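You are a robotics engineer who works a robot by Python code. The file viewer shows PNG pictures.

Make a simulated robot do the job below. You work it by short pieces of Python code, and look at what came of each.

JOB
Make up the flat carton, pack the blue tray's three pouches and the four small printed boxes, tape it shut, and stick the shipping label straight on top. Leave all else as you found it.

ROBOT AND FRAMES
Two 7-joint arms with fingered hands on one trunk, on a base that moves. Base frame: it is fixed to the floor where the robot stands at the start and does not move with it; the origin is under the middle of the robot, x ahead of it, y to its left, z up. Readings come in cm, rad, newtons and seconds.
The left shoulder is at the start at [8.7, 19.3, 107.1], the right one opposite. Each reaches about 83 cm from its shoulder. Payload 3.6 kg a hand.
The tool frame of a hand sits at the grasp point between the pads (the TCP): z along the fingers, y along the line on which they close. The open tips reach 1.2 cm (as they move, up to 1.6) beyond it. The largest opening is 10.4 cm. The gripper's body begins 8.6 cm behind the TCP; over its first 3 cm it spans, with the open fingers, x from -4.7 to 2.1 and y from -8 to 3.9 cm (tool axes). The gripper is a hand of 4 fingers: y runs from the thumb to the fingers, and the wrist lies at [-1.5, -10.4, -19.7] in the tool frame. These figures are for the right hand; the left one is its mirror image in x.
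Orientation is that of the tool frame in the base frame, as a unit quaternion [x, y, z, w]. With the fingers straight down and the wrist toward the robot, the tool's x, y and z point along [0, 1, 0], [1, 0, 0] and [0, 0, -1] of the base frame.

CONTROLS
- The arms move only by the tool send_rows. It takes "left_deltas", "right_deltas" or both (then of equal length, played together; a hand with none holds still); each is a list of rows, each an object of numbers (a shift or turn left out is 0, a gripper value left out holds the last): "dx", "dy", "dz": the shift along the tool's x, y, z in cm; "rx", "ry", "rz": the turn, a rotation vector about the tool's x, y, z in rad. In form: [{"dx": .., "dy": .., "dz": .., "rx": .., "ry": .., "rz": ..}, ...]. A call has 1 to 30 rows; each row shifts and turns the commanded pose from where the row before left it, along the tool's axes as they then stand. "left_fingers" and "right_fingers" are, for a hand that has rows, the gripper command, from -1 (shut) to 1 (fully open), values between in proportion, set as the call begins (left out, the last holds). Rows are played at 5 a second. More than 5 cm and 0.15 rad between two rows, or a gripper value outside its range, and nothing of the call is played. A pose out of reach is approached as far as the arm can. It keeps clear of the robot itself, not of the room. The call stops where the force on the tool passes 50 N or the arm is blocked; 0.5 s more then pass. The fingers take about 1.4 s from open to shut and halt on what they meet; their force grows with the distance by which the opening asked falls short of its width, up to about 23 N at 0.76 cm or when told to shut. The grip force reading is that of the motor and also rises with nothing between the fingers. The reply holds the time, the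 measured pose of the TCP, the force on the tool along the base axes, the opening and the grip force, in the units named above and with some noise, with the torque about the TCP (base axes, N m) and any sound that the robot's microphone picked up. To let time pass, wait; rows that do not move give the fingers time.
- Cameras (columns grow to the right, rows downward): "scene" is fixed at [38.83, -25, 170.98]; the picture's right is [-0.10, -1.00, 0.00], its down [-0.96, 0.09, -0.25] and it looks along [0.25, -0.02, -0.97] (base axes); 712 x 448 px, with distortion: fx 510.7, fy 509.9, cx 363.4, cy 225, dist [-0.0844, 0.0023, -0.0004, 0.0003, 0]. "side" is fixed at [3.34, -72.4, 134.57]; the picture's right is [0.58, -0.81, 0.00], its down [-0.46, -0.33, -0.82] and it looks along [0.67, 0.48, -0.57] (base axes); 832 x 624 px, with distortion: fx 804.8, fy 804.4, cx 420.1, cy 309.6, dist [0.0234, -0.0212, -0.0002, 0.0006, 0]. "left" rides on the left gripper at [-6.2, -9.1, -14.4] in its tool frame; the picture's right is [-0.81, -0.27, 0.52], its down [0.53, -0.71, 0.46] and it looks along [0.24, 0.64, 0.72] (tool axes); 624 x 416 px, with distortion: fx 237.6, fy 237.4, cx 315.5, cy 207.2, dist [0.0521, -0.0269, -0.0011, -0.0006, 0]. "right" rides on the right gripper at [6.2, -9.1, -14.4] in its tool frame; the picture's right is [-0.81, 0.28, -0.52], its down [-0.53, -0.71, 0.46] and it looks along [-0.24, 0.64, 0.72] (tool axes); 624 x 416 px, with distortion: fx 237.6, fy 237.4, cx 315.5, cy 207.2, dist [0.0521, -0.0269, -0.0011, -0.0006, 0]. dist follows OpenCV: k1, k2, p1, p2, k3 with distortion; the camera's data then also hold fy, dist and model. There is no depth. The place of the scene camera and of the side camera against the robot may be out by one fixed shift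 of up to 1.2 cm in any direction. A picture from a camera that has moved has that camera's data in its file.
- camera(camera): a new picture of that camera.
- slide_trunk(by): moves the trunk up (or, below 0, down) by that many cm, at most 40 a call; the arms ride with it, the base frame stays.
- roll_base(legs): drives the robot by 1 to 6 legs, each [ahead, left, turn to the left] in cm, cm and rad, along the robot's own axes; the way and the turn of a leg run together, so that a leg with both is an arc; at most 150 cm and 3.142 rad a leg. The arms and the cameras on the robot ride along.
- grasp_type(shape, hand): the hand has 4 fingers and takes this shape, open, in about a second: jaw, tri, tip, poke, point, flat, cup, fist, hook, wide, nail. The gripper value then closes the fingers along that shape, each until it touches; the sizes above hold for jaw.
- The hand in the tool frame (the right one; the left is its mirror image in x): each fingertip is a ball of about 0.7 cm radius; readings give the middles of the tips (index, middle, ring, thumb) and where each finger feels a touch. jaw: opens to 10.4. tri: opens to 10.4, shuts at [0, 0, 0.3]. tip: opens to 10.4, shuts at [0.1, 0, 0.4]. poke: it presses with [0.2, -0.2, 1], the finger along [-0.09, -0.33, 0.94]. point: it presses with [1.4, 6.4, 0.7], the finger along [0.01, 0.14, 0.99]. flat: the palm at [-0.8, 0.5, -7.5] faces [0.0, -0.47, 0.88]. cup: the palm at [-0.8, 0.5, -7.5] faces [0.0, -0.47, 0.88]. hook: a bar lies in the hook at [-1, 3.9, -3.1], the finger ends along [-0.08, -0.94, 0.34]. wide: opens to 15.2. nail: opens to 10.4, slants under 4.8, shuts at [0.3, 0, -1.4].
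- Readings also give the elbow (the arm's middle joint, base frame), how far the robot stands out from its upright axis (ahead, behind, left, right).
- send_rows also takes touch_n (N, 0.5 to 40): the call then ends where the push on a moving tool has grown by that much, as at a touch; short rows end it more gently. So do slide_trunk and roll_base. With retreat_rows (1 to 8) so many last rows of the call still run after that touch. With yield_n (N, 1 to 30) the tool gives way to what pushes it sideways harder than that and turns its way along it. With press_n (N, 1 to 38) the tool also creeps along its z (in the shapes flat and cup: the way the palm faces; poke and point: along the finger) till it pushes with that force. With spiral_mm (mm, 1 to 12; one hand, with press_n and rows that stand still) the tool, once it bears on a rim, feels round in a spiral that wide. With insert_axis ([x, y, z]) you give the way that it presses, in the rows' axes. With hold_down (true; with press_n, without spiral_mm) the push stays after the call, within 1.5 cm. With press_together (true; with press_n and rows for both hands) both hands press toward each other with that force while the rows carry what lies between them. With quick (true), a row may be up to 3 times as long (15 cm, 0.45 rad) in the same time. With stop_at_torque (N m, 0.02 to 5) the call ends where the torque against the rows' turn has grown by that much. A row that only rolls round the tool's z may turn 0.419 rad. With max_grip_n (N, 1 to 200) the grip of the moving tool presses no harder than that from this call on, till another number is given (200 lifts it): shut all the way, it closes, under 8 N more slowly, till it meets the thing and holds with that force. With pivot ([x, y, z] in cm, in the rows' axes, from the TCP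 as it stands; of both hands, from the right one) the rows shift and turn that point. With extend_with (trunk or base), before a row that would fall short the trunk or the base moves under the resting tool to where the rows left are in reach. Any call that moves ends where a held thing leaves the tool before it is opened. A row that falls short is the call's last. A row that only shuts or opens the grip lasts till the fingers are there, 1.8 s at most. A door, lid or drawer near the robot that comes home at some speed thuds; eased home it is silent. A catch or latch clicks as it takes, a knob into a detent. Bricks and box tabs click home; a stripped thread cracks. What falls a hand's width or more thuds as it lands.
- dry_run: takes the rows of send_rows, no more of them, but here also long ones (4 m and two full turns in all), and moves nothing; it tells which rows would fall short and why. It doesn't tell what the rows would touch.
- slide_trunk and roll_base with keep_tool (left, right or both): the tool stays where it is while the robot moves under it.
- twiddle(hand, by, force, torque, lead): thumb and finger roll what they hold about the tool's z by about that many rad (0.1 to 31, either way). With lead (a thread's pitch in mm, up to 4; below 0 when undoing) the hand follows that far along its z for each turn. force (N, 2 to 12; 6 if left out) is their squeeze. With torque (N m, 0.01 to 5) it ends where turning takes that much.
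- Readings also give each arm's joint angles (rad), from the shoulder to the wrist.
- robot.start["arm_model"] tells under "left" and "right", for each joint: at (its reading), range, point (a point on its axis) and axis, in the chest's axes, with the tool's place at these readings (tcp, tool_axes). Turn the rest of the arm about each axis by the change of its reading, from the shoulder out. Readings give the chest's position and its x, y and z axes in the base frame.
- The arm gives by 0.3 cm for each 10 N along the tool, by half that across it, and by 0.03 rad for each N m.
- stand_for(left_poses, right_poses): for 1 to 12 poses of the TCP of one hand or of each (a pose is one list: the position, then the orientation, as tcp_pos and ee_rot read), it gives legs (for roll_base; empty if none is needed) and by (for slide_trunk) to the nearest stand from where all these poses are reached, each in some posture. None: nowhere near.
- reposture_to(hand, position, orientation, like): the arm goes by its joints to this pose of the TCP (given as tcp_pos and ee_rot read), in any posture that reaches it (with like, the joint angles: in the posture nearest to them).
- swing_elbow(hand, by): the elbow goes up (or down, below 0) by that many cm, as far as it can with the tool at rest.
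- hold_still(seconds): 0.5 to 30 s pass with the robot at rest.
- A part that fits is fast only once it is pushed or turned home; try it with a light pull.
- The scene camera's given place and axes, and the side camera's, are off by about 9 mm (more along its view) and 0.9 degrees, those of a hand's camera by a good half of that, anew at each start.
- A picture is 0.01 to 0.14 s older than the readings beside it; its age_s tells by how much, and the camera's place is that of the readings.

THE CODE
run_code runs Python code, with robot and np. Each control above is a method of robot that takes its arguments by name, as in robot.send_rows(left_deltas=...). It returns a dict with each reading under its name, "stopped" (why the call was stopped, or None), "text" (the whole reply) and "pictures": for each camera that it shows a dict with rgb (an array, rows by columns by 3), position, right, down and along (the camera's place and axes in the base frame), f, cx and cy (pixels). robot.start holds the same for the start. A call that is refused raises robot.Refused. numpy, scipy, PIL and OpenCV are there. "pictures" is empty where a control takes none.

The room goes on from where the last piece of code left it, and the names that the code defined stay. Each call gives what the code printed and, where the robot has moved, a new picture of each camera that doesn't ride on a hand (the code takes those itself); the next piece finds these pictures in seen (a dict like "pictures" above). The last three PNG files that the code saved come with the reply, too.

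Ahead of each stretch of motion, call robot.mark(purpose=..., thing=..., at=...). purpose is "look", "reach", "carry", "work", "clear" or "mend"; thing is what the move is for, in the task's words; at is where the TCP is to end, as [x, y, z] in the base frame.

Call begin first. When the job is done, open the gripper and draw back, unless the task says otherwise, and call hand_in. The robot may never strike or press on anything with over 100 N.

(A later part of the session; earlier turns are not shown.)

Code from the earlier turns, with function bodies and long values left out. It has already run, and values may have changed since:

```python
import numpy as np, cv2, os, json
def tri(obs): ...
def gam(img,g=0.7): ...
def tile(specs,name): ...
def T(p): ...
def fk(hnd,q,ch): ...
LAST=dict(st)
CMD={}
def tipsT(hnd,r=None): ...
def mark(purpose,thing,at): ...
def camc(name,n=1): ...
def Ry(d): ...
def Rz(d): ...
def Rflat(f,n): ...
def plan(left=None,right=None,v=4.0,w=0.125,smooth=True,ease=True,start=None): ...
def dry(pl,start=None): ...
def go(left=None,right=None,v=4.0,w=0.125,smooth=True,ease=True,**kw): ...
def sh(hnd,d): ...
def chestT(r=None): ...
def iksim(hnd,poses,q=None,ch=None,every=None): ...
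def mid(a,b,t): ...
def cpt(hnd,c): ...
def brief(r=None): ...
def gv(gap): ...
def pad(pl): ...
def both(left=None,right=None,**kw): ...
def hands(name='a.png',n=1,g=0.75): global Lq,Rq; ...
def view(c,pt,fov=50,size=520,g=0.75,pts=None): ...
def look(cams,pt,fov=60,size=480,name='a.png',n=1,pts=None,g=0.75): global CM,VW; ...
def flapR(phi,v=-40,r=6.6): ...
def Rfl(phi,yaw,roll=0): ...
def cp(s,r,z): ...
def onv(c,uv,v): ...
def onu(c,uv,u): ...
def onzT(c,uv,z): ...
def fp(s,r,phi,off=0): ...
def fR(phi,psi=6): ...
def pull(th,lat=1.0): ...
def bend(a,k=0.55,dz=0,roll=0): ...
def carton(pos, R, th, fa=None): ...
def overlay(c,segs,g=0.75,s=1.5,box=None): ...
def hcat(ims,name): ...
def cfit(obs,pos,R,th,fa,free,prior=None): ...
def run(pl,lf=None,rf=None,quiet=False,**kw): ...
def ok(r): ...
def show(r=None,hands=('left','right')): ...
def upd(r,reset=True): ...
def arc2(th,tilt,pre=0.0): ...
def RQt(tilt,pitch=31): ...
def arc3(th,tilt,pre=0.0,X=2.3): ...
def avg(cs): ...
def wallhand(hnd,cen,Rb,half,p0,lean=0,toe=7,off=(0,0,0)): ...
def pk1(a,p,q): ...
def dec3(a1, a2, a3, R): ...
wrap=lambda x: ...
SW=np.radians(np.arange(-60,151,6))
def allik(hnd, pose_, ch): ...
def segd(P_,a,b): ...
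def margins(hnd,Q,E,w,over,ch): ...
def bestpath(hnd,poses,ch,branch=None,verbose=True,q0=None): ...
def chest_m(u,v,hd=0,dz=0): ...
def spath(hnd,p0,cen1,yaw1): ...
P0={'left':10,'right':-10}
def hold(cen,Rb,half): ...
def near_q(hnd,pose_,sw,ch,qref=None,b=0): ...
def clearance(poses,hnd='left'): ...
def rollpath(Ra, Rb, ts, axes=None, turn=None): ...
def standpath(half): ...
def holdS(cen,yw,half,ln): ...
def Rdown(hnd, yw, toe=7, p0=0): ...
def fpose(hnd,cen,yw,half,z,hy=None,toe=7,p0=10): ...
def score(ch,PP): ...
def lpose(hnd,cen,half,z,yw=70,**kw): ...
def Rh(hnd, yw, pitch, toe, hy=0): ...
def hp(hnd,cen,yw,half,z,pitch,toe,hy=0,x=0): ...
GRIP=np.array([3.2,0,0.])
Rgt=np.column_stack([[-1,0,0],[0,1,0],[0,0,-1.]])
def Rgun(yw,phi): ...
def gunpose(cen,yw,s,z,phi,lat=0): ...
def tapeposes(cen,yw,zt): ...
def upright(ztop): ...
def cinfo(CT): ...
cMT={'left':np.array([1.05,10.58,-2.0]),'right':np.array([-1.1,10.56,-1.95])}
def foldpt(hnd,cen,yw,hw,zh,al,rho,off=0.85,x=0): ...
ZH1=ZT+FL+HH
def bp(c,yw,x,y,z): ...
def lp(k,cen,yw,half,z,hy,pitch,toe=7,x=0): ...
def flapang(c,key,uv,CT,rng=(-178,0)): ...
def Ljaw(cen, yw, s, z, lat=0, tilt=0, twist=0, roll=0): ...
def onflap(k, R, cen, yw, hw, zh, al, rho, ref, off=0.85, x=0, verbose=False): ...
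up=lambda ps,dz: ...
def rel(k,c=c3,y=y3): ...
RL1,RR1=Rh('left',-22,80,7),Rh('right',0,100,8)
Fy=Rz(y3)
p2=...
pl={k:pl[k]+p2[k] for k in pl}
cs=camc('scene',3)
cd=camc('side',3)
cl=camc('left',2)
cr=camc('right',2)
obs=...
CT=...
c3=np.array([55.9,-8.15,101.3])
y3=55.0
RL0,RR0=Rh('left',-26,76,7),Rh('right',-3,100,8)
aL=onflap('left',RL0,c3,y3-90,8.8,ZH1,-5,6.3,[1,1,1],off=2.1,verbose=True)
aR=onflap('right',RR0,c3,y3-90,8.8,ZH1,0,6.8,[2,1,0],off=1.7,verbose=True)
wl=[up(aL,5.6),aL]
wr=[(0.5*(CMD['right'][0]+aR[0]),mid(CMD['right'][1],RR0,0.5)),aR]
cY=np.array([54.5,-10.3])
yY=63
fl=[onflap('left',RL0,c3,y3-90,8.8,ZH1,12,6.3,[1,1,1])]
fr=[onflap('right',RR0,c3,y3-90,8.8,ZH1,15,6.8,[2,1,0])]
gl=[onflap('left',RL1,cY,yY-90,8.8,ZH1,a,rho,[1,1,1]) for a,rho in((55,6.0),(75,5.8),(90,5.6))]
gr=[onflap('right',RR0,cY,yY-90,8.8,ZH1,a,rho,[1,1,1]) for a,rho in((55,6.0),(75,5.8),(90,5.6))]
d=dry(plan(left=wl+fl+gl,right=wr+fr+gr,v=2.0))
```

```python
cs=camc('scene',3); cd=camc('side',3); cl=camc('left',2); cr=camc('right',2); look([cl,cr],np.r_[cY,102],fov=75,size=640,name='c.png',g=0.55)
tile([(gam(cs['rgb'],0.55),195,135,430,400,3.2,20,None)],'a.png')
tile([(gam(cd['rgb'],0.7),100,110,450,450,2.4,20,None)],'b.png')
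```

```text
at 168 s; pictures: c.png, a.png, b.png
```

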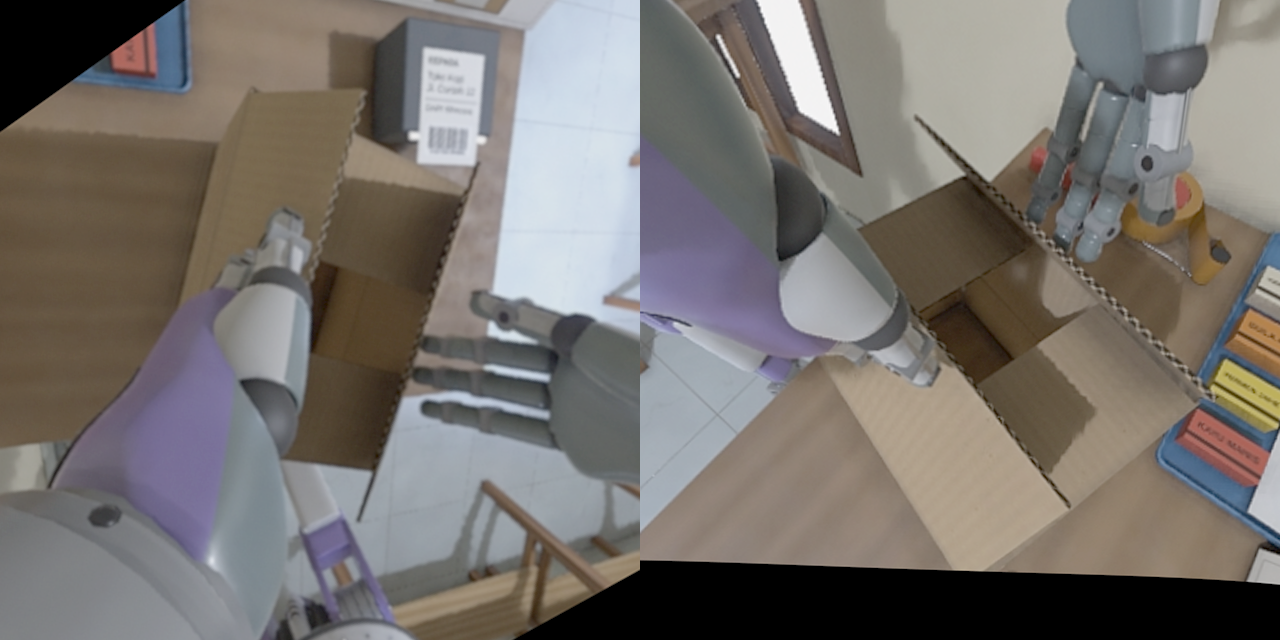

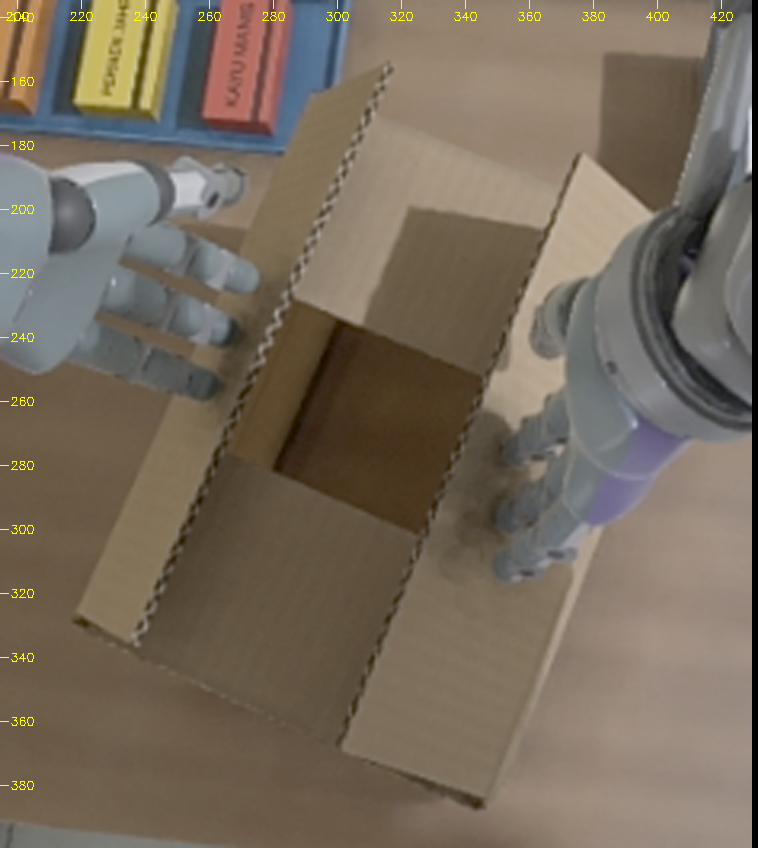

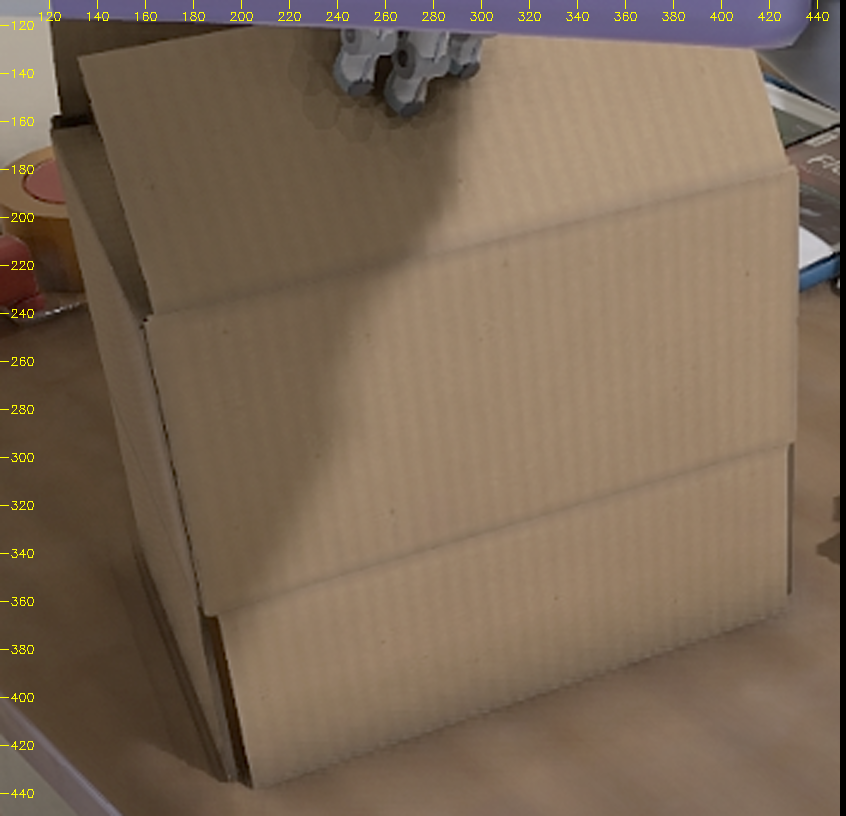

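```python
obs=[(cs,'An1',(301.5,368)),(cs,'An0',(376,182.5)),(cs,'Cn0',(236.5,336.5)),(cs,'Cn1',(316.5,154)),(cs,'c3n',(291.5,164)),(cs,'c2n',(217.5,329)),(cs,'c1n',(346,386.5)),
(cd,'c0f',(430.5,294)),(cd,'c0n',(431,179.5)),(cd,'c1f',(185,365.5)),(cd,'c1n',(160,242.5)),(cd,'Af0',(427,364)),(cd,'Af1',(206,437.5)),(cd,'An1',(132,133)),(cd,'c2n',(120.5,161)),
(VW[1],'Cn0',(915-640,117)),(VW[1],'Cn1',(1214-640,400)),(VW[1],'An0',(1070-640,507)),(VW[0],'An0',(478,163)),(VW[0],'An1',(360,520)),(VW[0],'Cn1',(362,90)),(VW[0],'c3n',(252,90))]
CT=cfit(obs,np.array([63,-20,101.3]),Rz(72)@Ry(90),88,{'Cn':-28,'An':-30,'Bn':-100,'Dn':-100},['An','Cn','Af'],upright(101.3)); c4,y4=cinfo(CT)
for k in P0: print(k,((tipsT(k)-[c4[0],c4[1],ZH1])@Rz(y4)).round(2), ((cpt(k,cMT[k])-[c4[0],c4[1],ZH1])@Rz(y4)).round(2))
```

```text
pos [ 64.28 -22.83 101.49] ypr [164.73  89.73  92.11] theta 88.2 {'Cn': -29.4, 'An': -35.2, 'Bn': -100.0, 'Dn': -100.0, 'Af': 5.4} res [2.3 1.  1.7 1.4 2.9 2.5 1.9 4.6 0.2 4.  0.2 3.6 0.6 3.6 1.2 1.7 0.9 4.9 7.5 4.1 7.6 5.6]
top centre [ 55.2  -10.61 101.54] yaw 72.6 theta 88.2
left [[ 6.77 -2.63  7.04]
 [ 7.24 -0.63  5.44]
 [ 6.74  1.79  6.16]
 [ 7.46 -4.54 11.99]] [ 6.36 -0.4   5.28]
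right [[-6.05 -0.11  6.42]
 [-6.68  2.19  5.67]
 [-7.12  4.25  7.15]
 [-5.75 -3.8  10.27]] [-6.17  2.01  5.53]
at 168 s; pictures: none, as the robot has not moved
```

```python
c4=np.array([55.2,-10.6,101.3]); y4=72.0
RL2,RR2=Rh('left',-20,85,7),Rh('right',-5,96,8)
gl=[onflap('left',mid(RL1,RL2,t),c4,y4-90,8.8,ZH1,a,rho,[0,1,0],x=-0.5*t+0.4*(1-t),verbose=True) for a,rho,t in((50,5.6,0.4),(72,5.6,0.8),(88,5.5,1))]
gr=[onflap('right',mid(RR0,RR2,t),c4,y4-90,8.8,ZH1,a,rho,[0,1,0],x=-0.7*t-2.0*(1-t),verbose=True) for a,rho,t in((53,5.6,0.4),(72,5.6,0.8),(88,5.5,1))]
pl=plan(left=gl,right=gr,v=1.1); d=dry(pl)
if 'every row is in reach' in d['text']:
    mark('work','long flaps of the carton',gr[-1][0])
    r=run(pl); brief()
    for k in P0: print(k,((tipsT(k)-[c4[0],c4[1],ZH1])@Rz(y4)).round(2))
```

```text
left 50 n [1.9 0.8 1.4 6. ] e [6.5 5.6 5.9 9.1] x [ 2.1 -0.  -2.3  4.2]
left 72 n [2.1 0.8 1.6 6.8] e [6.  5.6 5.7 6.8] x [ 2.1  0.  -2.3  4.4]
left 88 n [2.1 0.9 1.6 6.8] e [5.6 5.5 5.4 5. ] x [ 2.1 -0.  -2.3  4.5]
right 53 n [1.2 0.9 2.2 4.2] e [6.4 5.6 5.7 9. ] x [ 2.4  0.  -1.9  6. ]
right 72 n [1.5 0.8 2.1 5.3] e [6.2 5.6 5.3 7.6] x [ 2.4 -0.  -2.   5.9]
right 88 n [1.7 0.9 1.9 5.8] e [5.9 5.5 4.9 6.1] x [ 2.4  0.  -2.   5.8]
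every row is in reach
  off left [0.16 0.02 0.54] 0.019
  off right [-0.11  0.17  0.48] 0.02
t 169.9 
L p [ 54.25 -12.68 111.79] y [ 0.21  0.31 -0.93] z [-0.28 -0.89 -0.36] F [2.1 2.1 5.9] M [ 0.47 -0.22 -0.05] gap 9.62 0.1 elb [ 34.  19. 121.] q [ 1.57  0.11 -1.14  1.32  1.67 -1.54  2.02] touch [None, [1.62, 10.77, -1.05], None, None]
R p [ 55.84  -8.09 111.61] y [-0.13 -0.32 -0.94] z [ 0.03  0.94 -0.33] F [-0.5 -0.3  3. ] M [-0.18  0.19 -0.04] gap 0.01 0.1 elb [ 42. -48. 124.] q [ 1.49  1.14 -1.15  2.01  1.78 -1.2   2.83] touch [None, [-0.36, 10.89, -1.27], None, None]
t 169.9 FL [2.1 2.1 5.9] FR [-0.5 -0.3  3. ] L [None, [1.62, 10.77, -1.05], None, None] R [None, [-0.36, 10.89, -1.27], None, None] None []
left [[ 3.32 -1.97  2.85]
 [ 2.53  0.26  1.94]
 [ 3.59  2.45  2.23]
 [ 4.08 -4.27  7.62]]
right [[-2.5  -1.34  2.27]
 [-2.46  0.97  1.78]
 [-3.76  3.    2.73]
 [-2.71 -4.88  6.37]]
at 170 s; pictures: scene, side
```

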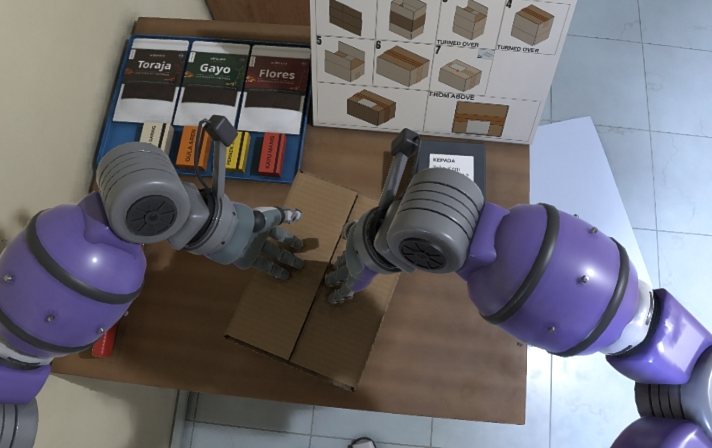

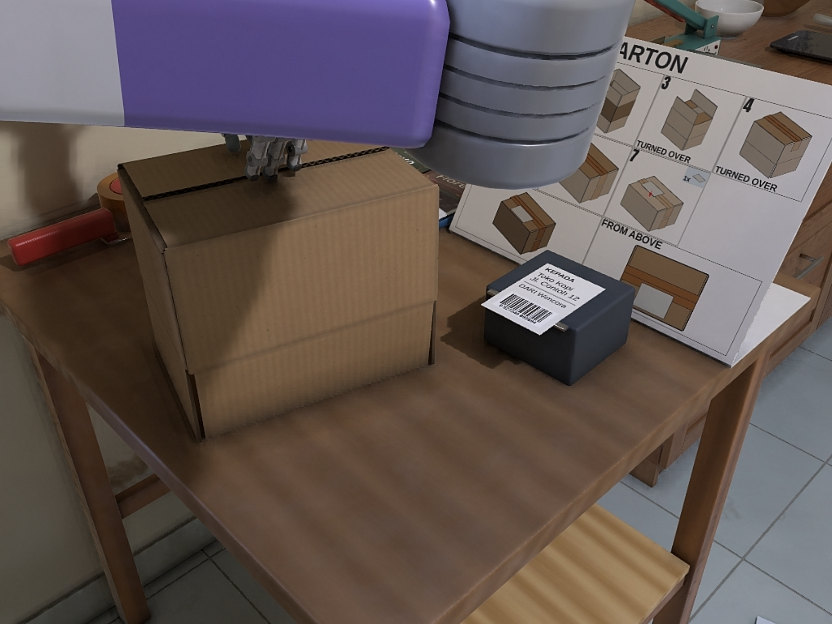

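```python
r=go(left=[sh('left',[0,0,-0.9])],right=[sh('right',[0,0,-0.9])],v=0.5); brief()
for k in P0: print(k,((tipsT(k)-[c4[0],c4[1],ZH1])@Rz(y4)).round(2))
cs=camc('scene',3); cd=camc('side',3); cl=camc('left',2); cr=camc('right',2); look([cl,cr],np.r_[c4[:2],101],fov=75,size=640,name='c.png',g=0.55)
tile([(gam(cs['rgb'],0.55),205,155,430,400,3.4,20,None)],'a.png')
tile([(gam(cd['rgb'],0.7),100,120,460,450,2.6,20,None)],'b.png')
```

```text
off left [ 0.04 -0.01  1.01] 0.023
  off right [-0.14  0.17  1.04] 0.008
t 171.0 
L p [ 54.13 -12.71 111.36] y [ 0.22  0.31 -0.92] z [-0.28 -0.89 -0.37] F [ 0.4  1.5 20.5] M [ 1.04 -0.26  0.04] gap 9.62 0.2 elb [ 34.  19. 120.] q [ 1.57  0.11 -1.15  1.32  1.66 -1.54  2.02] touch [None, [1.47, 10.58, -0.91], None, None]
R p [ 55.8   -8.09 111.27] y [-0.13 -0.34 -0.93] z [ 0.03  0.94 -0.35] F [ 1.3 -2.5 23.2] M [-1.33  0.37  0.08] gap 0.01 0.0 elb [ 42. -48. 124.] q [ 1.49  1.13 -1.15  2.01  1.76 -1.22  2.84] touch [None, [-0.58, 10.82, -1.16], None, None]
t 171.0 FL [ 0.4  1.5 20.5] FR [ 1.3 -2.5 23.2] L [None, [1.47, 10.58, -0.91], None, None] R [None, [-0.58, 10.82, -1.16], None, None] None []
left [[ 3.32 -1.88  2.48]
 [ 2.39  0.37  1.5 ]
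 [ 3.59  2.54  1.84]
 [ 4.05 -4.17  7.25]]
right [[-2.8  -1.33  1.92]
 [-2.62  0.89  1.46]
 [-3.87  2.92  2.45]
 [-2.77 -4.91  6.19]]
at 171 s; pictures: scene, side, c.png, a.png, b.png
```

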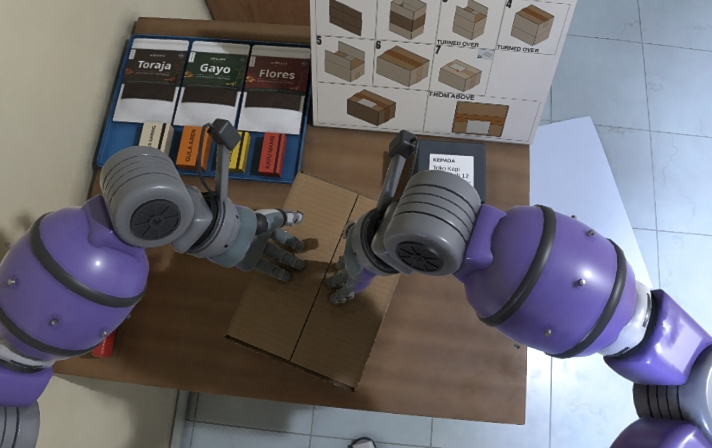

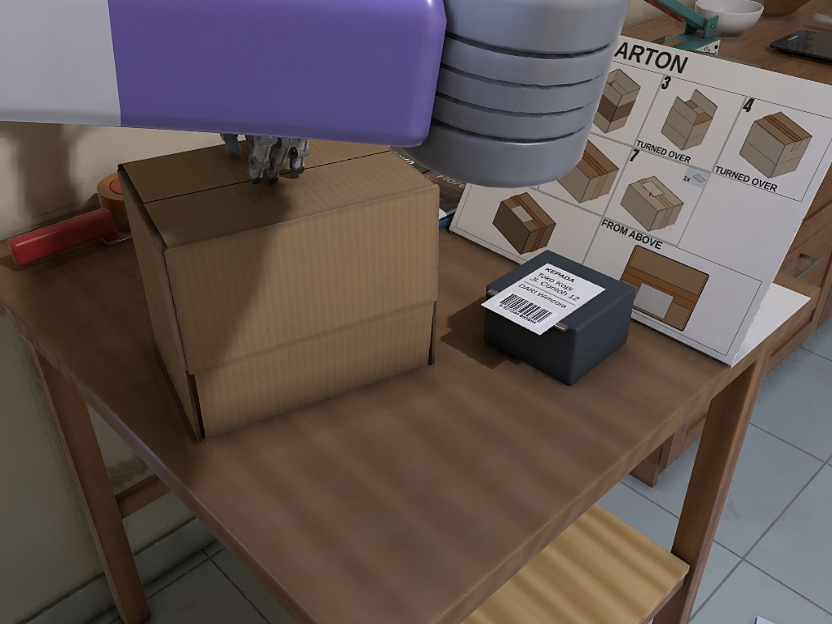

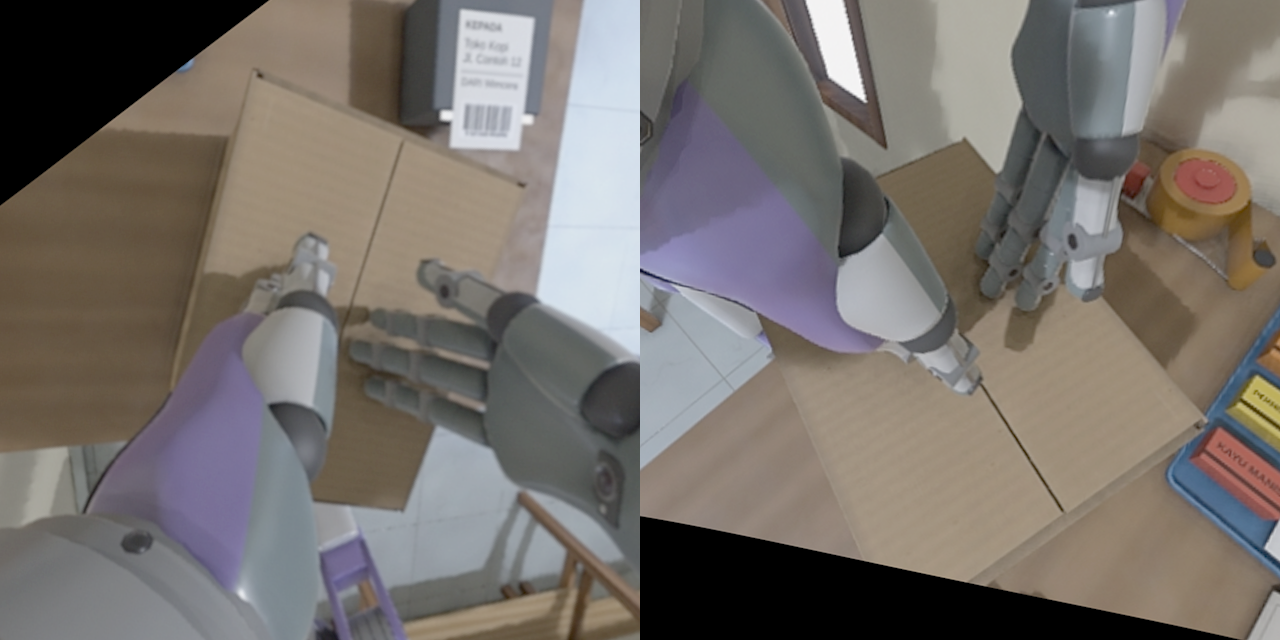

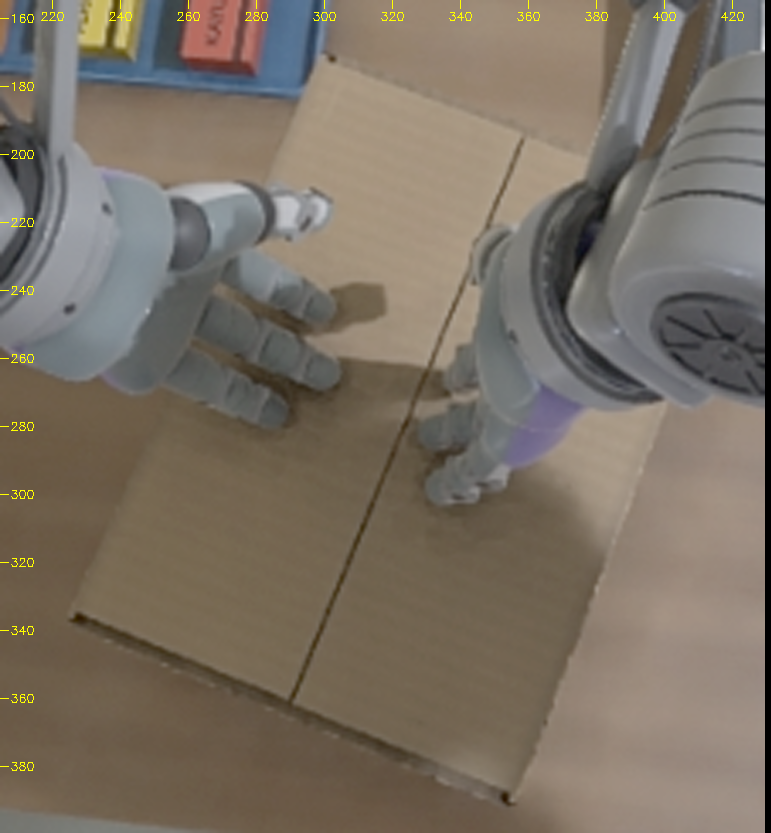

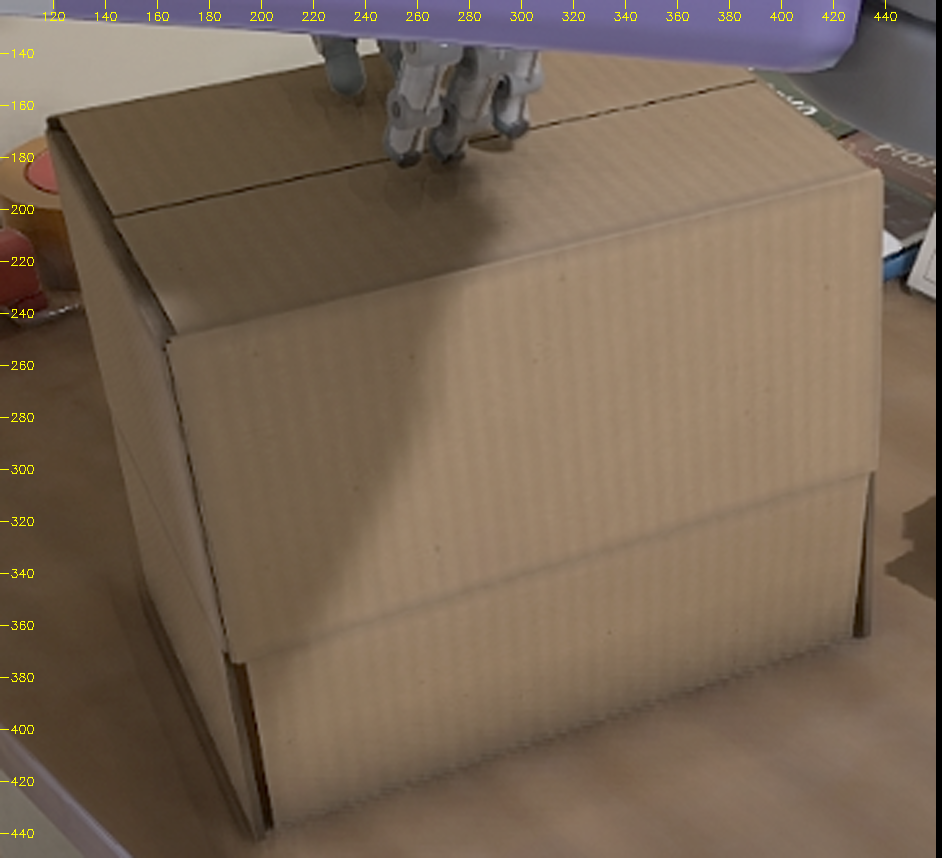

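```python
def tr(o): 
    x=tri(o); x=x[0] if isinstance(x,tuple) else x
    return T(np.array(x))
M={'seam_far':[(cs,(358.5,195)),(cd,(390.5,151)),(VW[0],(402,141)),(VW[1],(424,512))],'seam_near':[(cs,(290,361.5)),(cd,(143.5,203))],
'c3':[(cs,(302,171)),(VW[0],(257,70)),(VW[1],(564,425))],'c0':[(cd,(438,185)),(VW[0],(526,184))],'c1':[(cs,(355.5,391)),(cd,(163,252)),(VW[0],(404,511))],'c2':[(cs,(225,336.5)),(cd,(117.5,166)),(VW[1],(326,139))]}
Pm={k:tr(o) for k,o in M.items()}
for k in Pm: print(k,Pm[k].round(2),[onzT(c,uv,101.9 if 'seam' in k else 101.7)[:2].round(1).tolist() for c,uv in M[k]])
print(np.linalg.norm(Pm['c0']-Pm['c1']),np.linalg.norm(Pm['c2']-Pm['c3']),np.linalg.norm(Pm['c0']-Pm['c3']),np.linalg.norm(Pm['c1']-Pm['c2']),np.linalg.norm(Pm['seam_far']-Pm['seam_near']))
d_=Pm['seam_near']-Pm['seam_far']; print('yaw',np.degrees(np.arctan2(-d_[0],d_[1])),'centre',np.mean([Pm[k] for k in('c0','c1','c2','c3')],0),0.5*(Pm['seam_far']+Pm['seam_near']))
```

```text
seam_far [ 66.11 -15.41 101.6 ] [[66.0, -15.4], [65.6, -16.1], [66.0, -15.4], [66.1, -15.3]]
seam_near [ 42.9   -8.07 101.63] [[42.9, -8.1], [42.7, -8.6]]
c3 [ 69.17  -7.07 101.87] [[69.2, -7.1], [69.2, -7.0], [69.3, -6.9]]
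c0 [ 63.66 -24.37 101.66] [[63.5, -24.4], [63.7, -24.4]]
c1 [ 39.73 -16.91 101.59] [[39.8, -16.8], [39.5, -17.0], [39.9, -17.0]]
c2 [ 45.46   1.03 101.43] [[45.5, 0.8], [45.2, 0.6], [45.7, 0.8]]
25.064205547998654 25.060359919907064 18.157879935511982 18.826715274594672 24.34636887610236
yaw 72.44036279239842 centre [ 54.5  -11.83 101.64] [ 54.5  -11.74 101.62]
at 171 s; pictures: none, as the robot has not moved
```

```python
cB=np.array([54.5,-11.78]); yB=72.5; ZB=101.7
def boxpts(cen,yw,zt,open_=45):
    a=np.radians(open_); out=[]
    for s in np.linspace(-12.6,12.6,7):
        for x,z in((9.15,zt),(-9.15,zt),(9-8.8*np.sin(a),zt+8.8*np.cos(a)),(-9+8.8*np.sin(a),zt+8.8*np.cos(a))): out.append(bp(cen,yw,x,s,z))
    return np.array(out)
BX=boxpts(cB,yB,ZB)
def armclear(E,w,pts): return (segd(pts,E,w)-6.8).min()
Rg0=Rz(-1.8); Hc=np.array([47.5,27.1,82.5])
def gungrasp(dz=0): return Hc+Rg0@GRIP+[0,0,dz],Rg0@Rgt
for b in((10,3,15),(10,-2,20),(9,-5,25),(6,3,15),(10,-5,30),(6,0,20)):
    for dz in(0,-8):
        ch=chest_m(*b,dz); p=gungrasp(); Q,E,w_,ov=allik('right',p,ch); M=margins('right',Q,E,w_,ov,ch)
        s=''
        for i in range(len(SW)):
            if np.degrees(SW[i]).round() in(42,66,90): s+=' | sw%d m%.2f clr%.1f q4 %.1f q6 %.1f q7 %.1f'%(np.degrees(SW[i]).round(),M[i,0],armclear(E[i],w_,BX),Q[i,0,3],Q[i,0,5],Q[i,0,6])
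        print(b,dz,s)
```

```text
(10, 3, 15) 0  | sw42 m0.38 clr-3.4 q4 1.2 q6 -1.1 q7 -0.6 | sw66 m0.51 clr-4.2 q4 1.2 q6 -0.9 q7 -0.4 | sw90 m0.56 clr-4.5 q4 1.2 q6 -0.7 q7 -0.2
(10, 3, 15) -8  | sw42 m0.42 clr-2.4 q4 1.5 q6 -1.3 q7 -0.4 | sw66 m0.58 clr-4.3 q4 1.5 q6 -1.1 q7 -0.2 | sw90 m0.66 clr-4.4 q4 1.5 q6 -0.9 q7 0.0
(10, -2, 20) 0  | sw42 m0.33 clr-4.0 q4 1.1 q6 -1.1 q7 -0.6 | sw66 m0.45 clr-5.2 q4 1.1 q6 -0.9 q7 -0.4 | sw90 m0.50 clr-4.8 q4 1.1 q6 -0.7 q7 -0.2
(10, -2, 20) -8  | sw42 m0.37 clr-3.1 q4 1.4 q6 -1.3 q7 -0.4 | sw66 m0.53 clr-4.9 q4 1.4 q6 -1.1 q7 -0.2 | sw90 m0.61 clr-4.3 q4 1.4 q6 -0.9 q7 0.0
(9, -5, 25) 0  | sw42 m0.32 clr-3.9 q4 1.0 q6 -1.0 q7 -0.6 | sw66 m0.44 clr-5.7 q4 1.0 q6 -0.9 q7 -0.4 | sw90 m0.50 clr-4.5 q4 1.0 q6 -0.7 q7 -0.2
(9, -5, 25) -8  | sw42 m0.37 clr-3.5 q4 1.4 q6 -1.3 q7 -0.4 | sw66 m0.54 clr-5.1 q4 1.4 q6 -1.1 q7 -0.1 | sw90 m0.62 clr-4.2 q4 1.4 q6 -0.9 q7 0.0
(6, 3, 15) 0  | sw42 m0.35 clr-1.7 q4 1.0 q6 -1.1 q7 -0.7 | sw66 m0.47 clr-2.8 q4 1.0 q6 -0.9 q7 -0.6 | sw90 m0.51 clr-4.4 q4 1.0 q6 -0.7 q7 -0.5
(6, 3, 15) -8  | sw42 m0.40 clr-2.4 q4 1.4 q6 -1.3 q7 -0.5 | sw66 m0.56 clr-6.1 q4 1.4 q6 -1.1 q7 -0.3 | sw90 m0.63 clr-4.6 q4 1.4 q6 -0.8 q7 -0.2
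(10, -5, 30) 0  | sw42 m0.41 clr-5.2 q4 1.2 q6 -1.1 q7 -0.5 | sw66 m0.56 clr-4.0 q4 1.2 q6 -0.9 q7 -0.3 | sw90 m0.63 clr-5.6 q4 1.2 q6 -0.7 q7 -0.1
(10, -5, 30) -8  | sw42 m0.45 clr-2.8 q4 1.5 q6 -1.3 q7 -0.3 | sw66 m0.64 clr-5.1 q4 1.5 q6 -1.1 q7 -0.1 | sw90 m0.74 clr-4.2 q4 1.5 q6 -0.9 q7 0.1
(6, 0, 20) 0  | sw42 m0.36 clr-2.3 q4 1.0 q6 -1.0 q7 -0.7 | sw66 m0.48 clr-3.7 q4 1.0 q6 -0.9 q7 -0.5 | sw90 m0.53 clr-4.8 q4 1.0 q6 -0.7 q7 -0.4
(6, 0, 20) -8  | sw42 m0.41 clr-2.9 q4 1.4 q6 -1.3 q7 -0.5 | sw66 m0.58 clr-5.6 q4 1.4 q6 -1.1 q7 -0.3 | sw90 m0.66 clr-4.7 q4 1.4 q6 -0.8 q7 -0.1
at 171 s; pictures: none, as the robot has not moved
```

```python
print(np.degrees(SW).round())
res=[]
for u in(0,5,10,15):
  for v in(0,4,8):
    for hd in(0,10,20,30):
      for dz in(3,-8):
        ch=chest_m(u,v,hd,dz); p=gungrasp(); Q,E,w_,ov=allik('right',p,ch); M=margins('right',Q,E,w_,ov,ch)[:,0]
        cl_=np.array([armclear(e,w_,BX) for e in E]); good=(M>0.1)&(cl_>1.5)
        if good.any():
            i=np.argmax(np.where(M>0.1,cl_,-9)); res.append((u,v,hd,dz,np.degrees(SW[good]).round().astype(int).tolist(),round(cl_[i],1),E[i].round(0)))
for x in res: print(x)
```

```text
[-60. -54. -48. -42. -36. -30. -24. -18. -12.  -6.   0.   6.  12.  18.  24.  30.  36.  42.  48.  54.  60.  66.  72.  78.  84.  90.  96. 102. 108. 114. 120.
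 126. 132. 138. 144. 150.]
(0, 0, 20, -8, [12, 150], np.float64(2.5), array([ 41.,  -4., 119.]))
(0, 0, 30, 3, [-18, -12, -6, 0, 6, 12, 18, 24, 30, 114, 120, 126, 132, 138], np.float64(4.4), array([ 28.,   2., 110.]))
(0, 0, 30, -8, [0, 6, 12, 138, 144, 150], np.float64(4.1), array([ 44.,  -4., 121.]))
(0, 4, 10, -8, [18, 144], np.float64(2.0), array([ 39.,  -4., 118.]))
(0, 4, 20, 3, [-6, 0, 6, 12, 18, 24, 30, 36, 42, 48, 54, 60, 66, 72, 78, 84, 90, 96, 102, 108, 114, 120, 126, 132], np.float64(4.4), array([ 28.,   2., 111.]))
(0, 4, 20, -8, [0, 6, 12, 18, 138, 144], np.float64(4.1), array([27.,  3., 96.]))
(0, 4, 30, 3, [-18, -12, -6, 0, 6, 12, 18, 24, 120, 126, 132, 138], np.float64(5.4), array([ 26.,   5., 108.]))
(0, 4, 30, -8, [-6, 0, 6, 12, 18, 138, 144], np.float64(5.4), array([26.,  6., 95.]))
(0, 8, 0, -8, [30, 132, 138], np.float64(2.5), array([ 36.,  -3., 116.]))
(0, 8, 10, -8, [6, 12, 18, 24, 138, 144], np.float64(4.0), array([27.,  3., 97.]))
(0, 8, 20, 3, [-12, -6, 0, 6, 12, 18, 24, 30, 36, 42, 48, 102, 108, 114, 120, 126, 132], np.float64(5.5), array([ 26.,   5., 109.]))
(0, 8, 20, -8, [0, 6, 12, 18, 24, 138, 144], np.float64(5.1), array([26.,  5., 95.]))
(0, 8, 30, 3, [-18, -12, -6, 0, 6, 12, 18, 24, 30, 114, 120, 126, 132, 138], np.float64(6.3), array([ 25.,   8., 106.]))
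(0, 8, 30, -8, [-12, -6, 0, 6, 12, 18, 24, 132, 138, 144], np.float64(7.0), array([25.,  9., 94.]))
(5, 0, 10, -8, [150], np.float64(2.3), array([ 43.,  -5., 119.]))
(5, 0, 20, 3, [12, 126, 132, 138], np.float64(3.3), array([ 40.,  -3., 120.]))
(5, 0, 20, -8, [138, 144, 150], np.float64(4.1), array([ 46.,  -5., 121.]))
(5, 0, 30, 3, [-6, 0, 6, 120, 126, 132, 138, 144], np.float64(5.2), array([ 45.,  -3., 122.]))
(5, 0, 30, -8, [0, 6, 12, 138, 144, 150], np.float64(5.4), array([ 49.,  -4., 122.]))
(5, 4, 0, -8, [144], np.float64(1.6), array([ 40.,  -5., 118.]))
(5, 4, 10, 3, [24, 30, 36, 42, 102, 108, 114, 120, 126, 132, 138], np.float64(4.2), array([ 37.,  -2., 119.]))
(5, 4, 10, -8, [138, 144, 150], np.float64(3.8), array([ 44.,  -4., 121.]))
(5, 4, 20, 3, [0, 6, 12, 18, 120, 126, 132, 138, 144], np.float64(5.2), array([ 42.,  -2., 122.]))
(5, 4, 20, -8, [6, 12, 18, 138, 144, 150], np.float64(5.3), array([ 47.,  -4., 122.]))
(5, 4, 30, 3, [-6, 0, 6, 12, 120, 126, 132, 138, 144], np.float64(6.1), array([ 46.,  -2., 123.]))
(5, 4, 30, -8, [0, 6, 12, 18, 132, 138, 144], np.float64(5.2), array([ 51.,  -5., 122.]))
(5, 8, 0, 3, [48, 54, 60, 66, 72, 78, 84, 90, 96, 102, 108, 114, 120, 126], np.float64(4.4), array([ 34.,  -0., 118.]))
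(5, 8, 0, -8, [138, 144], np.float64(2.8), array([ 41.,  -4., 119.]))
(5, 8, 10, 3, [6, 12, 18, 24, 30, 114, 120, 126, 132, 138], np.float64(4.8), array([ 40.,  -2., 121.]))
(5, 8, 10, -8, [6, 12, 18, 138, 144, 150], np.float64(5.1), array([ 45.,  -3., 122.]))
(5, 8, 20, 3, [-6, 0, 6, 12, 18, 120, 126, 132, 138], np.float64(5.4), array([ 44.,  -3., 122.]))
(5, 8, 20, -8, [0, 6, 12, 18, 24, 132, 138, 144], np.float64(5.1), array([27.,  5., 93.]))
(5, 8, 30, 3, [-12, -6, 0, 6, 12, 18, 120, 126, 132, 138, 144], np.float64(6.7), array([ 47.,  -2., 124.]))
(5, 8, 30, -8, [-6, 0, 6, 12, 18, 24, 132, 138, 144], np.float64(6.3), array([26.,  7., 92.]))
(10, 0, 10, 3, [126, 132, 138, 144], np.float64(3.7), array([ 42.,  -3., 120.]))
(10, 0, 10, -8, [144, 150], np.float64(3.9), array([ 48.,  -5., 121.]))
(10, 0, 20, 3, [126, 132, 138, 144, 150], np.float64(5.9), array([ 46.,  -3., 123.]))
(10, 0, 20, -8, [138, 144, 150], np.float64(5.4), array([ 51.,  -5., 122.]))
(10, 0, 30, 3, [0, 120, 126, 132, 138, 144, 150], np.float64(6.6), array([ 50.,  -2., 124.]))
(10, 0, 30, -8, [6, 12, 132, 138, 144, 150], np.float64(6.2), array([ 54.,  -4., 123.]))
(10, 4, 0, 3, [120], np.float64(1.8), array([ 39.,  -4., 118.]))
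(10, 4, 0, -8, [138, 144, 150], np.float64(4.0), array([ 45.,  -5., 121.]))
(10, 4, 10, 3, [120, 126, 132, 138, 144], np.float64(5.2), array([ 44.,  -3., 122.]))
(10, 4, 10, -8, [138, 144, 150], np.float64(5.2), array([ 49.,  -4., 122.]))
(10, 4, 20, 3, [6, 120, 126, 132, 138, 144], np.float64(6.1), array([ 48.,  -3., 123.]))
(10, 4, 20, -8, [6, 12, 18, 132, 138, 144, 150], np.float64(6.1), array([ 52.,  -4., 123.]))
(10, 4, 30, 3, [0, 6, 120, 126, 132, 138, 144], np.float64(6.6), array([ 51.,  -3., 124.]))
(10, 4, 30, -8, [0, 6, 12, 18, 132, 138, 144], np.float64(6.0), array([ 55.,  -4., 122.]))
(10, 8, 0, 3, [18, 24, 120, 126, 132, 138], np.float64(4.6), array([ 41.,  -3., 121.]))
(10, 8, 0, -8, [18, 138, 144, 150], np.float64(5.3), array([ 46.,  -4., 122.]))
(10, 8, 10, 3, [6, 12, 120, 126, 132, 138, 144], np.float64(6.1), array([ 45.,  -2., 123.]))
(10, 8, 10, -8, [6, 12, 18, 132, 138, 144, 150], np.float64(6.0), array([ 49.,  -3., 123.]))
(10, 8, 20, 3, [0, 6, 12, 120, 126, 132, 138, 144], np.float64(6.6), array([ 49.,  -2., 124.]))
(10, 8, 20, -8, [0, 6, 12, 18, 24, 132, 138, 144, 150], np.float64(6.6), array([ 53.,  -3., 124.]))
(10, 8, 30, 3, [0, 6, 12, 120, 126, 132, 138, 144], np.float64(7.1), array([ 52.,  -2., 125.]))
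(10, 8, 30, -8, [0, 6, 12, 18, 24, 126, 132, 138, 144], np.float64(6.5), array([ 56.,  -3., 123.]))
(15, 0, 10, 3, [126, 132, 138, 144], np.float64(5.2), array([ 48.,  -4., 122.]))
(15, 0, 10, -8, [138, 144, 150], np.float64(5.3), array([ 52.,  -5., 122.]))
(15, 0, 20, 3, [120, 126, 132, 138, 144, 150], np.float64(6.6), array([ 51.,  -3., 124.]))
(15, 0, 20, -8, [132, 138, 144, 150], np.float64(6.2), array([ 56.,  -4., 122.]))
(15, 0, 30, 3, [120, 126, 132, 138, 144, 150], np.float64(7.3), array([ 55.,  -2., 125.]))
(15, 0, 30, -8, [6, 12, 132, 138, 144, 150], np.float64(7.1), array([ 59.,  -2., 123.]))
(15, 4, 0, 3, [120, 126, 132], np.float64(3.7), array([ 46.,  -5., 120.]))
(15, 4, 0, -8, [138, 144, 150], np.float64(5.2), array([ 50.,  -5., 122.]))
(15, 4, 10, 3, [120, 126, 132, 138, 144], np.float64(6.1), array([ 49.,  -3., 123.]))
(15, 4, 10, -8, [12, 132, 138, 144, 150], np.float64(6.1), array([ 53.,  -4., 123.]))
(15, 4, 20, 3, [120, 126, 132, 138, 144], np.float64(6.6), array([ 53.,  -3., 124.]))
(15, 4, 20, -8, [6, 12, 132, 138, 144, 150], np.float64(6.9), array([ 57.,  -3., 123.]))
(15, 4, 30, 3, [120, 126, 132, 138, 144], np.float64(7.2), array([ 56.,  -2., 124.]))
(15, 4, 30, -8, [6, 12, 18, 126, 132, 138, 144, 150], np.float64(7.6), array([ 60.,  -1., 124.]))
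(15, 8, 0, 3, [12, 120, 126, 132, 138, 144], np.float64(6.2), array([ 47.,  -3., 123.]))
(15, 8, 0, -8, [12, 18, 132, 138, 144, 150], np.float64(6.0), array([ 51.,  -4., 123.]))
(15, 8, 10, 3, [120, 126, 132, 138, 144], np.float64(6.6), array([ 51.,  -2., 124.]))
(15, 8, 10, -8, [6, 12, 18, 132, 138, 144, 150], np.float64(6.7), array([ 54.,  -3., 124.]))
(15, 8, 20, 3, [120, 126, 132, 138, 144], np.float64(7.1), array([ 54.,  -2., 124.]))
(15, 8, 20, -8, [6, 12, 18, 126, 132, 138, 144, 150], np.float64(7.4), array([ 57.,  -2., 124.]))
(15, 8, 30, 3, [114, 120, 126, 132, 138, 144], np.float64(7.7), array([ 57.,  -1., 125.]))
(15, 8, 30, -8, [6, 12, 18, 24, 126, 132, 138, 144], np.float64(7.2), array([ 61.,  -2., 123.]))
at 171 s; pictures: none, as the robot has not moved
```

```python
res=[]
for u in(-2,0,2,4):
  for v in(3,5,7):
    for hd in(5,12,20):
      for dz in(0,3.4):
        ch=chest_m(u,v,hd,dz); p=gungrasp(-0.5); Q,E,w_,ov=allik('right',p,ch); M=margins('right',Q,E,w_,ov,ch)[:,0]
        sel=(np.degrees(SW)>29)&(np.degrees(SW)<115)
        cl_=np.array([armclear(e,w_,BX) for e in E])[sel]
        if ov==0 and Q[0,0,3]>0.35: res.append((round(cl_.min(),1),u,v,hd,dz,round(Q[0,0,3],2)))
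for x in sorted(res,reverse=True)[:14]: print(x)
ch=chest_m(1,5,15,3.4)
for q in([0.6,0.1,-0.2,2.3,1.2,-0.5,0.4],[0.7,0.05,-0.3,2.3,1.4,-0.6,0.4],[0.5,0.1,-0.4,2.35,1.5,-0.6,0.2]):
    p,R,pts,ax=fk('left',q,ch); print(q,'tcp',p.round(0),'y',R[:,1],'z',R[:,2],'sh',pts[1].round(0),'elb',pts[3].round(0),'wr',pts[5].round(0),'cam',(p+R@[-6.2,-9.1,-14.4]).round(0))
ch=chest_m(-1,-14,0,3.4)
Q,mm,c,E=bestpath('left',[Ljaw(cB,yB,8.5,112,0,15),Ljaw(cB,yB,8.5,102.5,0,15)],ch,branch=0)
```

```text
(np.float64(3.8), -2, 7, 20, 3.4, np.float64(0.43))
(np.float64(3.4), -2, 7, 12, 0, np.float64(0.42))
(np.float64(3.3), 4, 7, 5, 3.4, np.float64(0.44))
(np.float64(2.9), 2, 5, 5, 0, np.float64(0.41))
(np.float64(2.7), 4, 3, 12, 3.4, np.float64(0.43))
(np.float64(2.6), 2, 7, 12, 3.4, np.float64(0.56))
(np.float64(2.5), 0, 5, 20, 3.4, np.float64(0.55))
(np.float64(1.9), 0, 5, 12, 0, np.float64(0.55))
(np.float64(1.8), 0, 7, 20, 3.4, np.float64(0.7))
(np.float64(1.8), -2, 3, 20, 0, np.float64(0.54))
(np.float64(1.7), 2, 7, 5, 0, np.float64(0.62))
(np.float64(1.6), 4, 3, 5, 0, np.float64(0.51))
(np.float64(1.5), 4, 5, 12, 3.4, np.float64(0.63))
(np.float64(1.5), 2, 3, 20, 3.4, np.float64(0.62))
[0.6, 0.1, -0.2, 2.3, 1.2, -0.5, 0.4] tcp [ 40.  14. 140.] y [0.51 0.38 0.77] z [ 0.39 -0.9   0.19] sh [ -1.  24. 131.] elb [ 12.  30. 103.] wr [ 28.  28. 127.] cam [ 25.  22. 134.]
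[0.7, 0.05, -0.3, 2.3, 1.4, -0.6, 0.4] tcp [ 35.   7. 143.] y [0.58 0.19 0.79] z [ 0.07 -0.98  0.17] sh [ -1.  24. 131.] elb [ 15.  29. 105.] wr [ 29.  25. 130.] cam [ 23.  20. 137.]
[0.5, 0.1, -0.4, 2.35, 1.5, -0.6, 0.2] tcp [ 32.   4. 136.] y [0.63 0.1  0.77] z [ 0.03 -0.99  0.11] sh [ -1.  24. 131.] elb [  9.  29. 102.] wr [ 26.  23. 124.] cam [ 21.  18. 131.]
left cost 0.0 minmargin 0.81
   0 [ 1.56  0.7  -1.25  1.68  1.82 -1.19 -1.06] sw 78 m 0.81 elb [ 27.  23. 126.] wr [ 46.   2. 131.]
   1 [ 1.37  0.68 -1.28  1.63  1.71 -1.08 -1.18] sw 78 m 0.85 elb [ 26.  23. 122.] wr [ 46.   2. 122.]
at 171 s; pictures: none, as the robot has not moved
```

```python
def spheres(hnd,q,ch,shape='jaw'):
    p,R,pts,ax=fk(hnd,q,ch); m=np.array([1 if hnd=='right' else -1,1,1]); out=[]
    for t in(0,0.33,0.66): out.append(np.r_[pts[1]+t*(pts[3]-pts[1]),6.0])
    for t,r_ in((0,6.5),(0.25,6.3),(0.5,6.8),(0.7,6.8),(1,5.6)): out.append(np.r_[pts[3]+t*(pts[5]-pts[3]),r_])
    hs=[(-1.3,-6,-14,4.3),(-1.2,-2,-9.5,3.8),(6.2,-9.1,-14.4,2.2)]
    hs+=[(-1,4,-4,3.3),(-1,5.5,-1.5,2.5),(0,-5,-3,2),(0,-6,0,1)] if shape=='jaw' else [(-1,3,-6,3.3),(-1,8,-3.5,3.0),(4,5,-5,1.5)]
    for x in hs: out.append(np.r_[p+R@(np.array(x[:3])*m),x[3]])
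    return np.array(out)
def sclear(A,B): return (np.linalg.norm(A[:,None,:3]-B[None,:,:3],axis=-1)-A[:,None,3]-B[None,:,3]).min()
def pclear(A,pts): return (np.linalg.norm(A[:,None,:3]-pts[None],axis=-1)-A[:,None,3]).min()
def wallclear(A): return (38.3-0.03*(A[:,0]-30)-A[:,1]-A[:,3]).min()
chF=chest_m(1,6,12,3.4); ch=chestT()
qT=np.array([0.9,0.03,-0.2,2.35,1.4,-0.6,0.4]); SL=spheres('left',qT,chF,'flat'); p,R,pts,ax=fk('left',qT,chF); print('tuck tcp',p.round(0),'elb',pts[3].round(0),'wr',pts[5].round(0),'wall',wallclear(SL))
# release poses
relL=[onflap('left',RL2,cB,yB-90,8.9,ZB-0.15,a,rho,[0,1,0],x=-1.0,off=o) for a,rho,o in((72,6.2,0.9),(52,6.3,1.0),(40,7.5,2.0))]
relR=[onflap('right',RR2,cB,yB-90,8.9,ZB-0.15,a,rho,[0,1,0],x=-0.8,off=o) for a,rho,o in((72,7.0,0.9),(52,7.0,1.0),(40,7.8,2.0))]
relL.append(up(relL[-1],3.5)); relR.append(up(relR[-1],3.5))
for k,w_ in(('left',relL),('right',relR)): print(k,((cpt(k,cMT[k])-[cB[0],cB[1],ZB])@Rz(yB)).round(1),[((p+R@cMT[k]-[cB[0],cB[1],ZB])@Rz(yB)).round(1).tolist() for p,R in w_])
ql=iksim('left',relL)[-1][0]; qr=iksim('right',relR)[-1][0]; print(ql,qr)
for t in np.linspace(0,1,6):
    q=ql+t*(qT-ql); S_=spheres('left',q,ch,'flat'); print(t,fk('left',q,ch)[0].round(0),'box',pclear(S_,BX).round(1),'right',sclear(S_,spheres('right',qr,ch,'flat')).round(1),'wall',wallclear(S_).round(1))
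p,R,pts,ax=fk('right',qr,chF); print('right after drive',p.round(0),pts[3].round(0),pts[5].round(0),'left clr',sclear(SL,spheres('right',qr,chF)))
qg=near_q('right',gungrasp(12),70,chF)[0]; print(qg)
for t in np.linspace(0,1,7):
    q=qr+t*(qg-qr); S_=spheres('right',q,chF); print(round(t,2),fk('right',q,chF)[0].round(0),'box',pclear(S_,BX).round(1),'left',sclear(S_,SL).round(1),'wall',wallclear(S_).round(1))
```

```text
tuck tcp [ 31.   9. 151.] elb [ 21.  30. 109.] wr [ 28.  26. 137.] wall 1.906425335820078
left [ 4.7  0.2 -0.6] [[3.3, 1.0, 2.6], [4.6, 1.0, 4.5], [5.6, 1.0, 6.9], [5.6, 1.0, 10.4]]
right [-2.   0.4 -0.6] [[-2.5, 0.8, 2.9], [-4.0, 0.8, 4.9], [-5.4, 0.8, 7.1], [-5.4, 0.8, 10.6]]
[ 1.74  0.1  -1.07  1.27  1.8  -1.68  2.09] [ 1.77  1.21 -1.14  2.01  1.98 -1.39  2.87]
0.0 [ 54. -12. 121.] box 4.9 right 6.0 wall 12.5
0.2 [ 51. -17. 125.] box 8.3 right -0.9 wall 12.9
0.4 [ 48. -18. 131.] box 16.8 right -3.7 wall 13.4
0.6000000000000001 [ 45. -16. 137.] box 17.6 right 1.6 wall 14.2
0.8 [ 42. -11. 142.] box 17.8 right 12.1 wall 15.2
1.0 [ 39.  -3. 146.] box 18.9 right 25.3 wall 16.5
right after drive [ 46.  -1. 127.] [ 27. -37. 132.] [ 43. -16. 143.] left clr 22.770315677019003
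[ 1.26  0.09 -1.17  1.    1.32 -1.   -0.63]
0.0 [ 46.  -1. 127.] box 11.9 left 22.8 wall 35.7
0.17 [ 49.   5. 125.] box 12.3 left 21.5 wall 30.6
0.33 [ 51.  10. 121.] box 14.4 left 20.3 wall 26.9
0.5 [ 52.  14. 115.] box 13.4 left 20.4 wall 21.0
0.67 [ 52.  18. 108.] box 8.9 left 19.9 wall 14.5
0.83 [ 52.  23. 101.] box 5.4 left 17.4 wall 8.2
1.0 [51. 27. 94.] box 3.8 left 16.6 wall 2.7
at 171 s; pictures: none, as the robot has not moved
```

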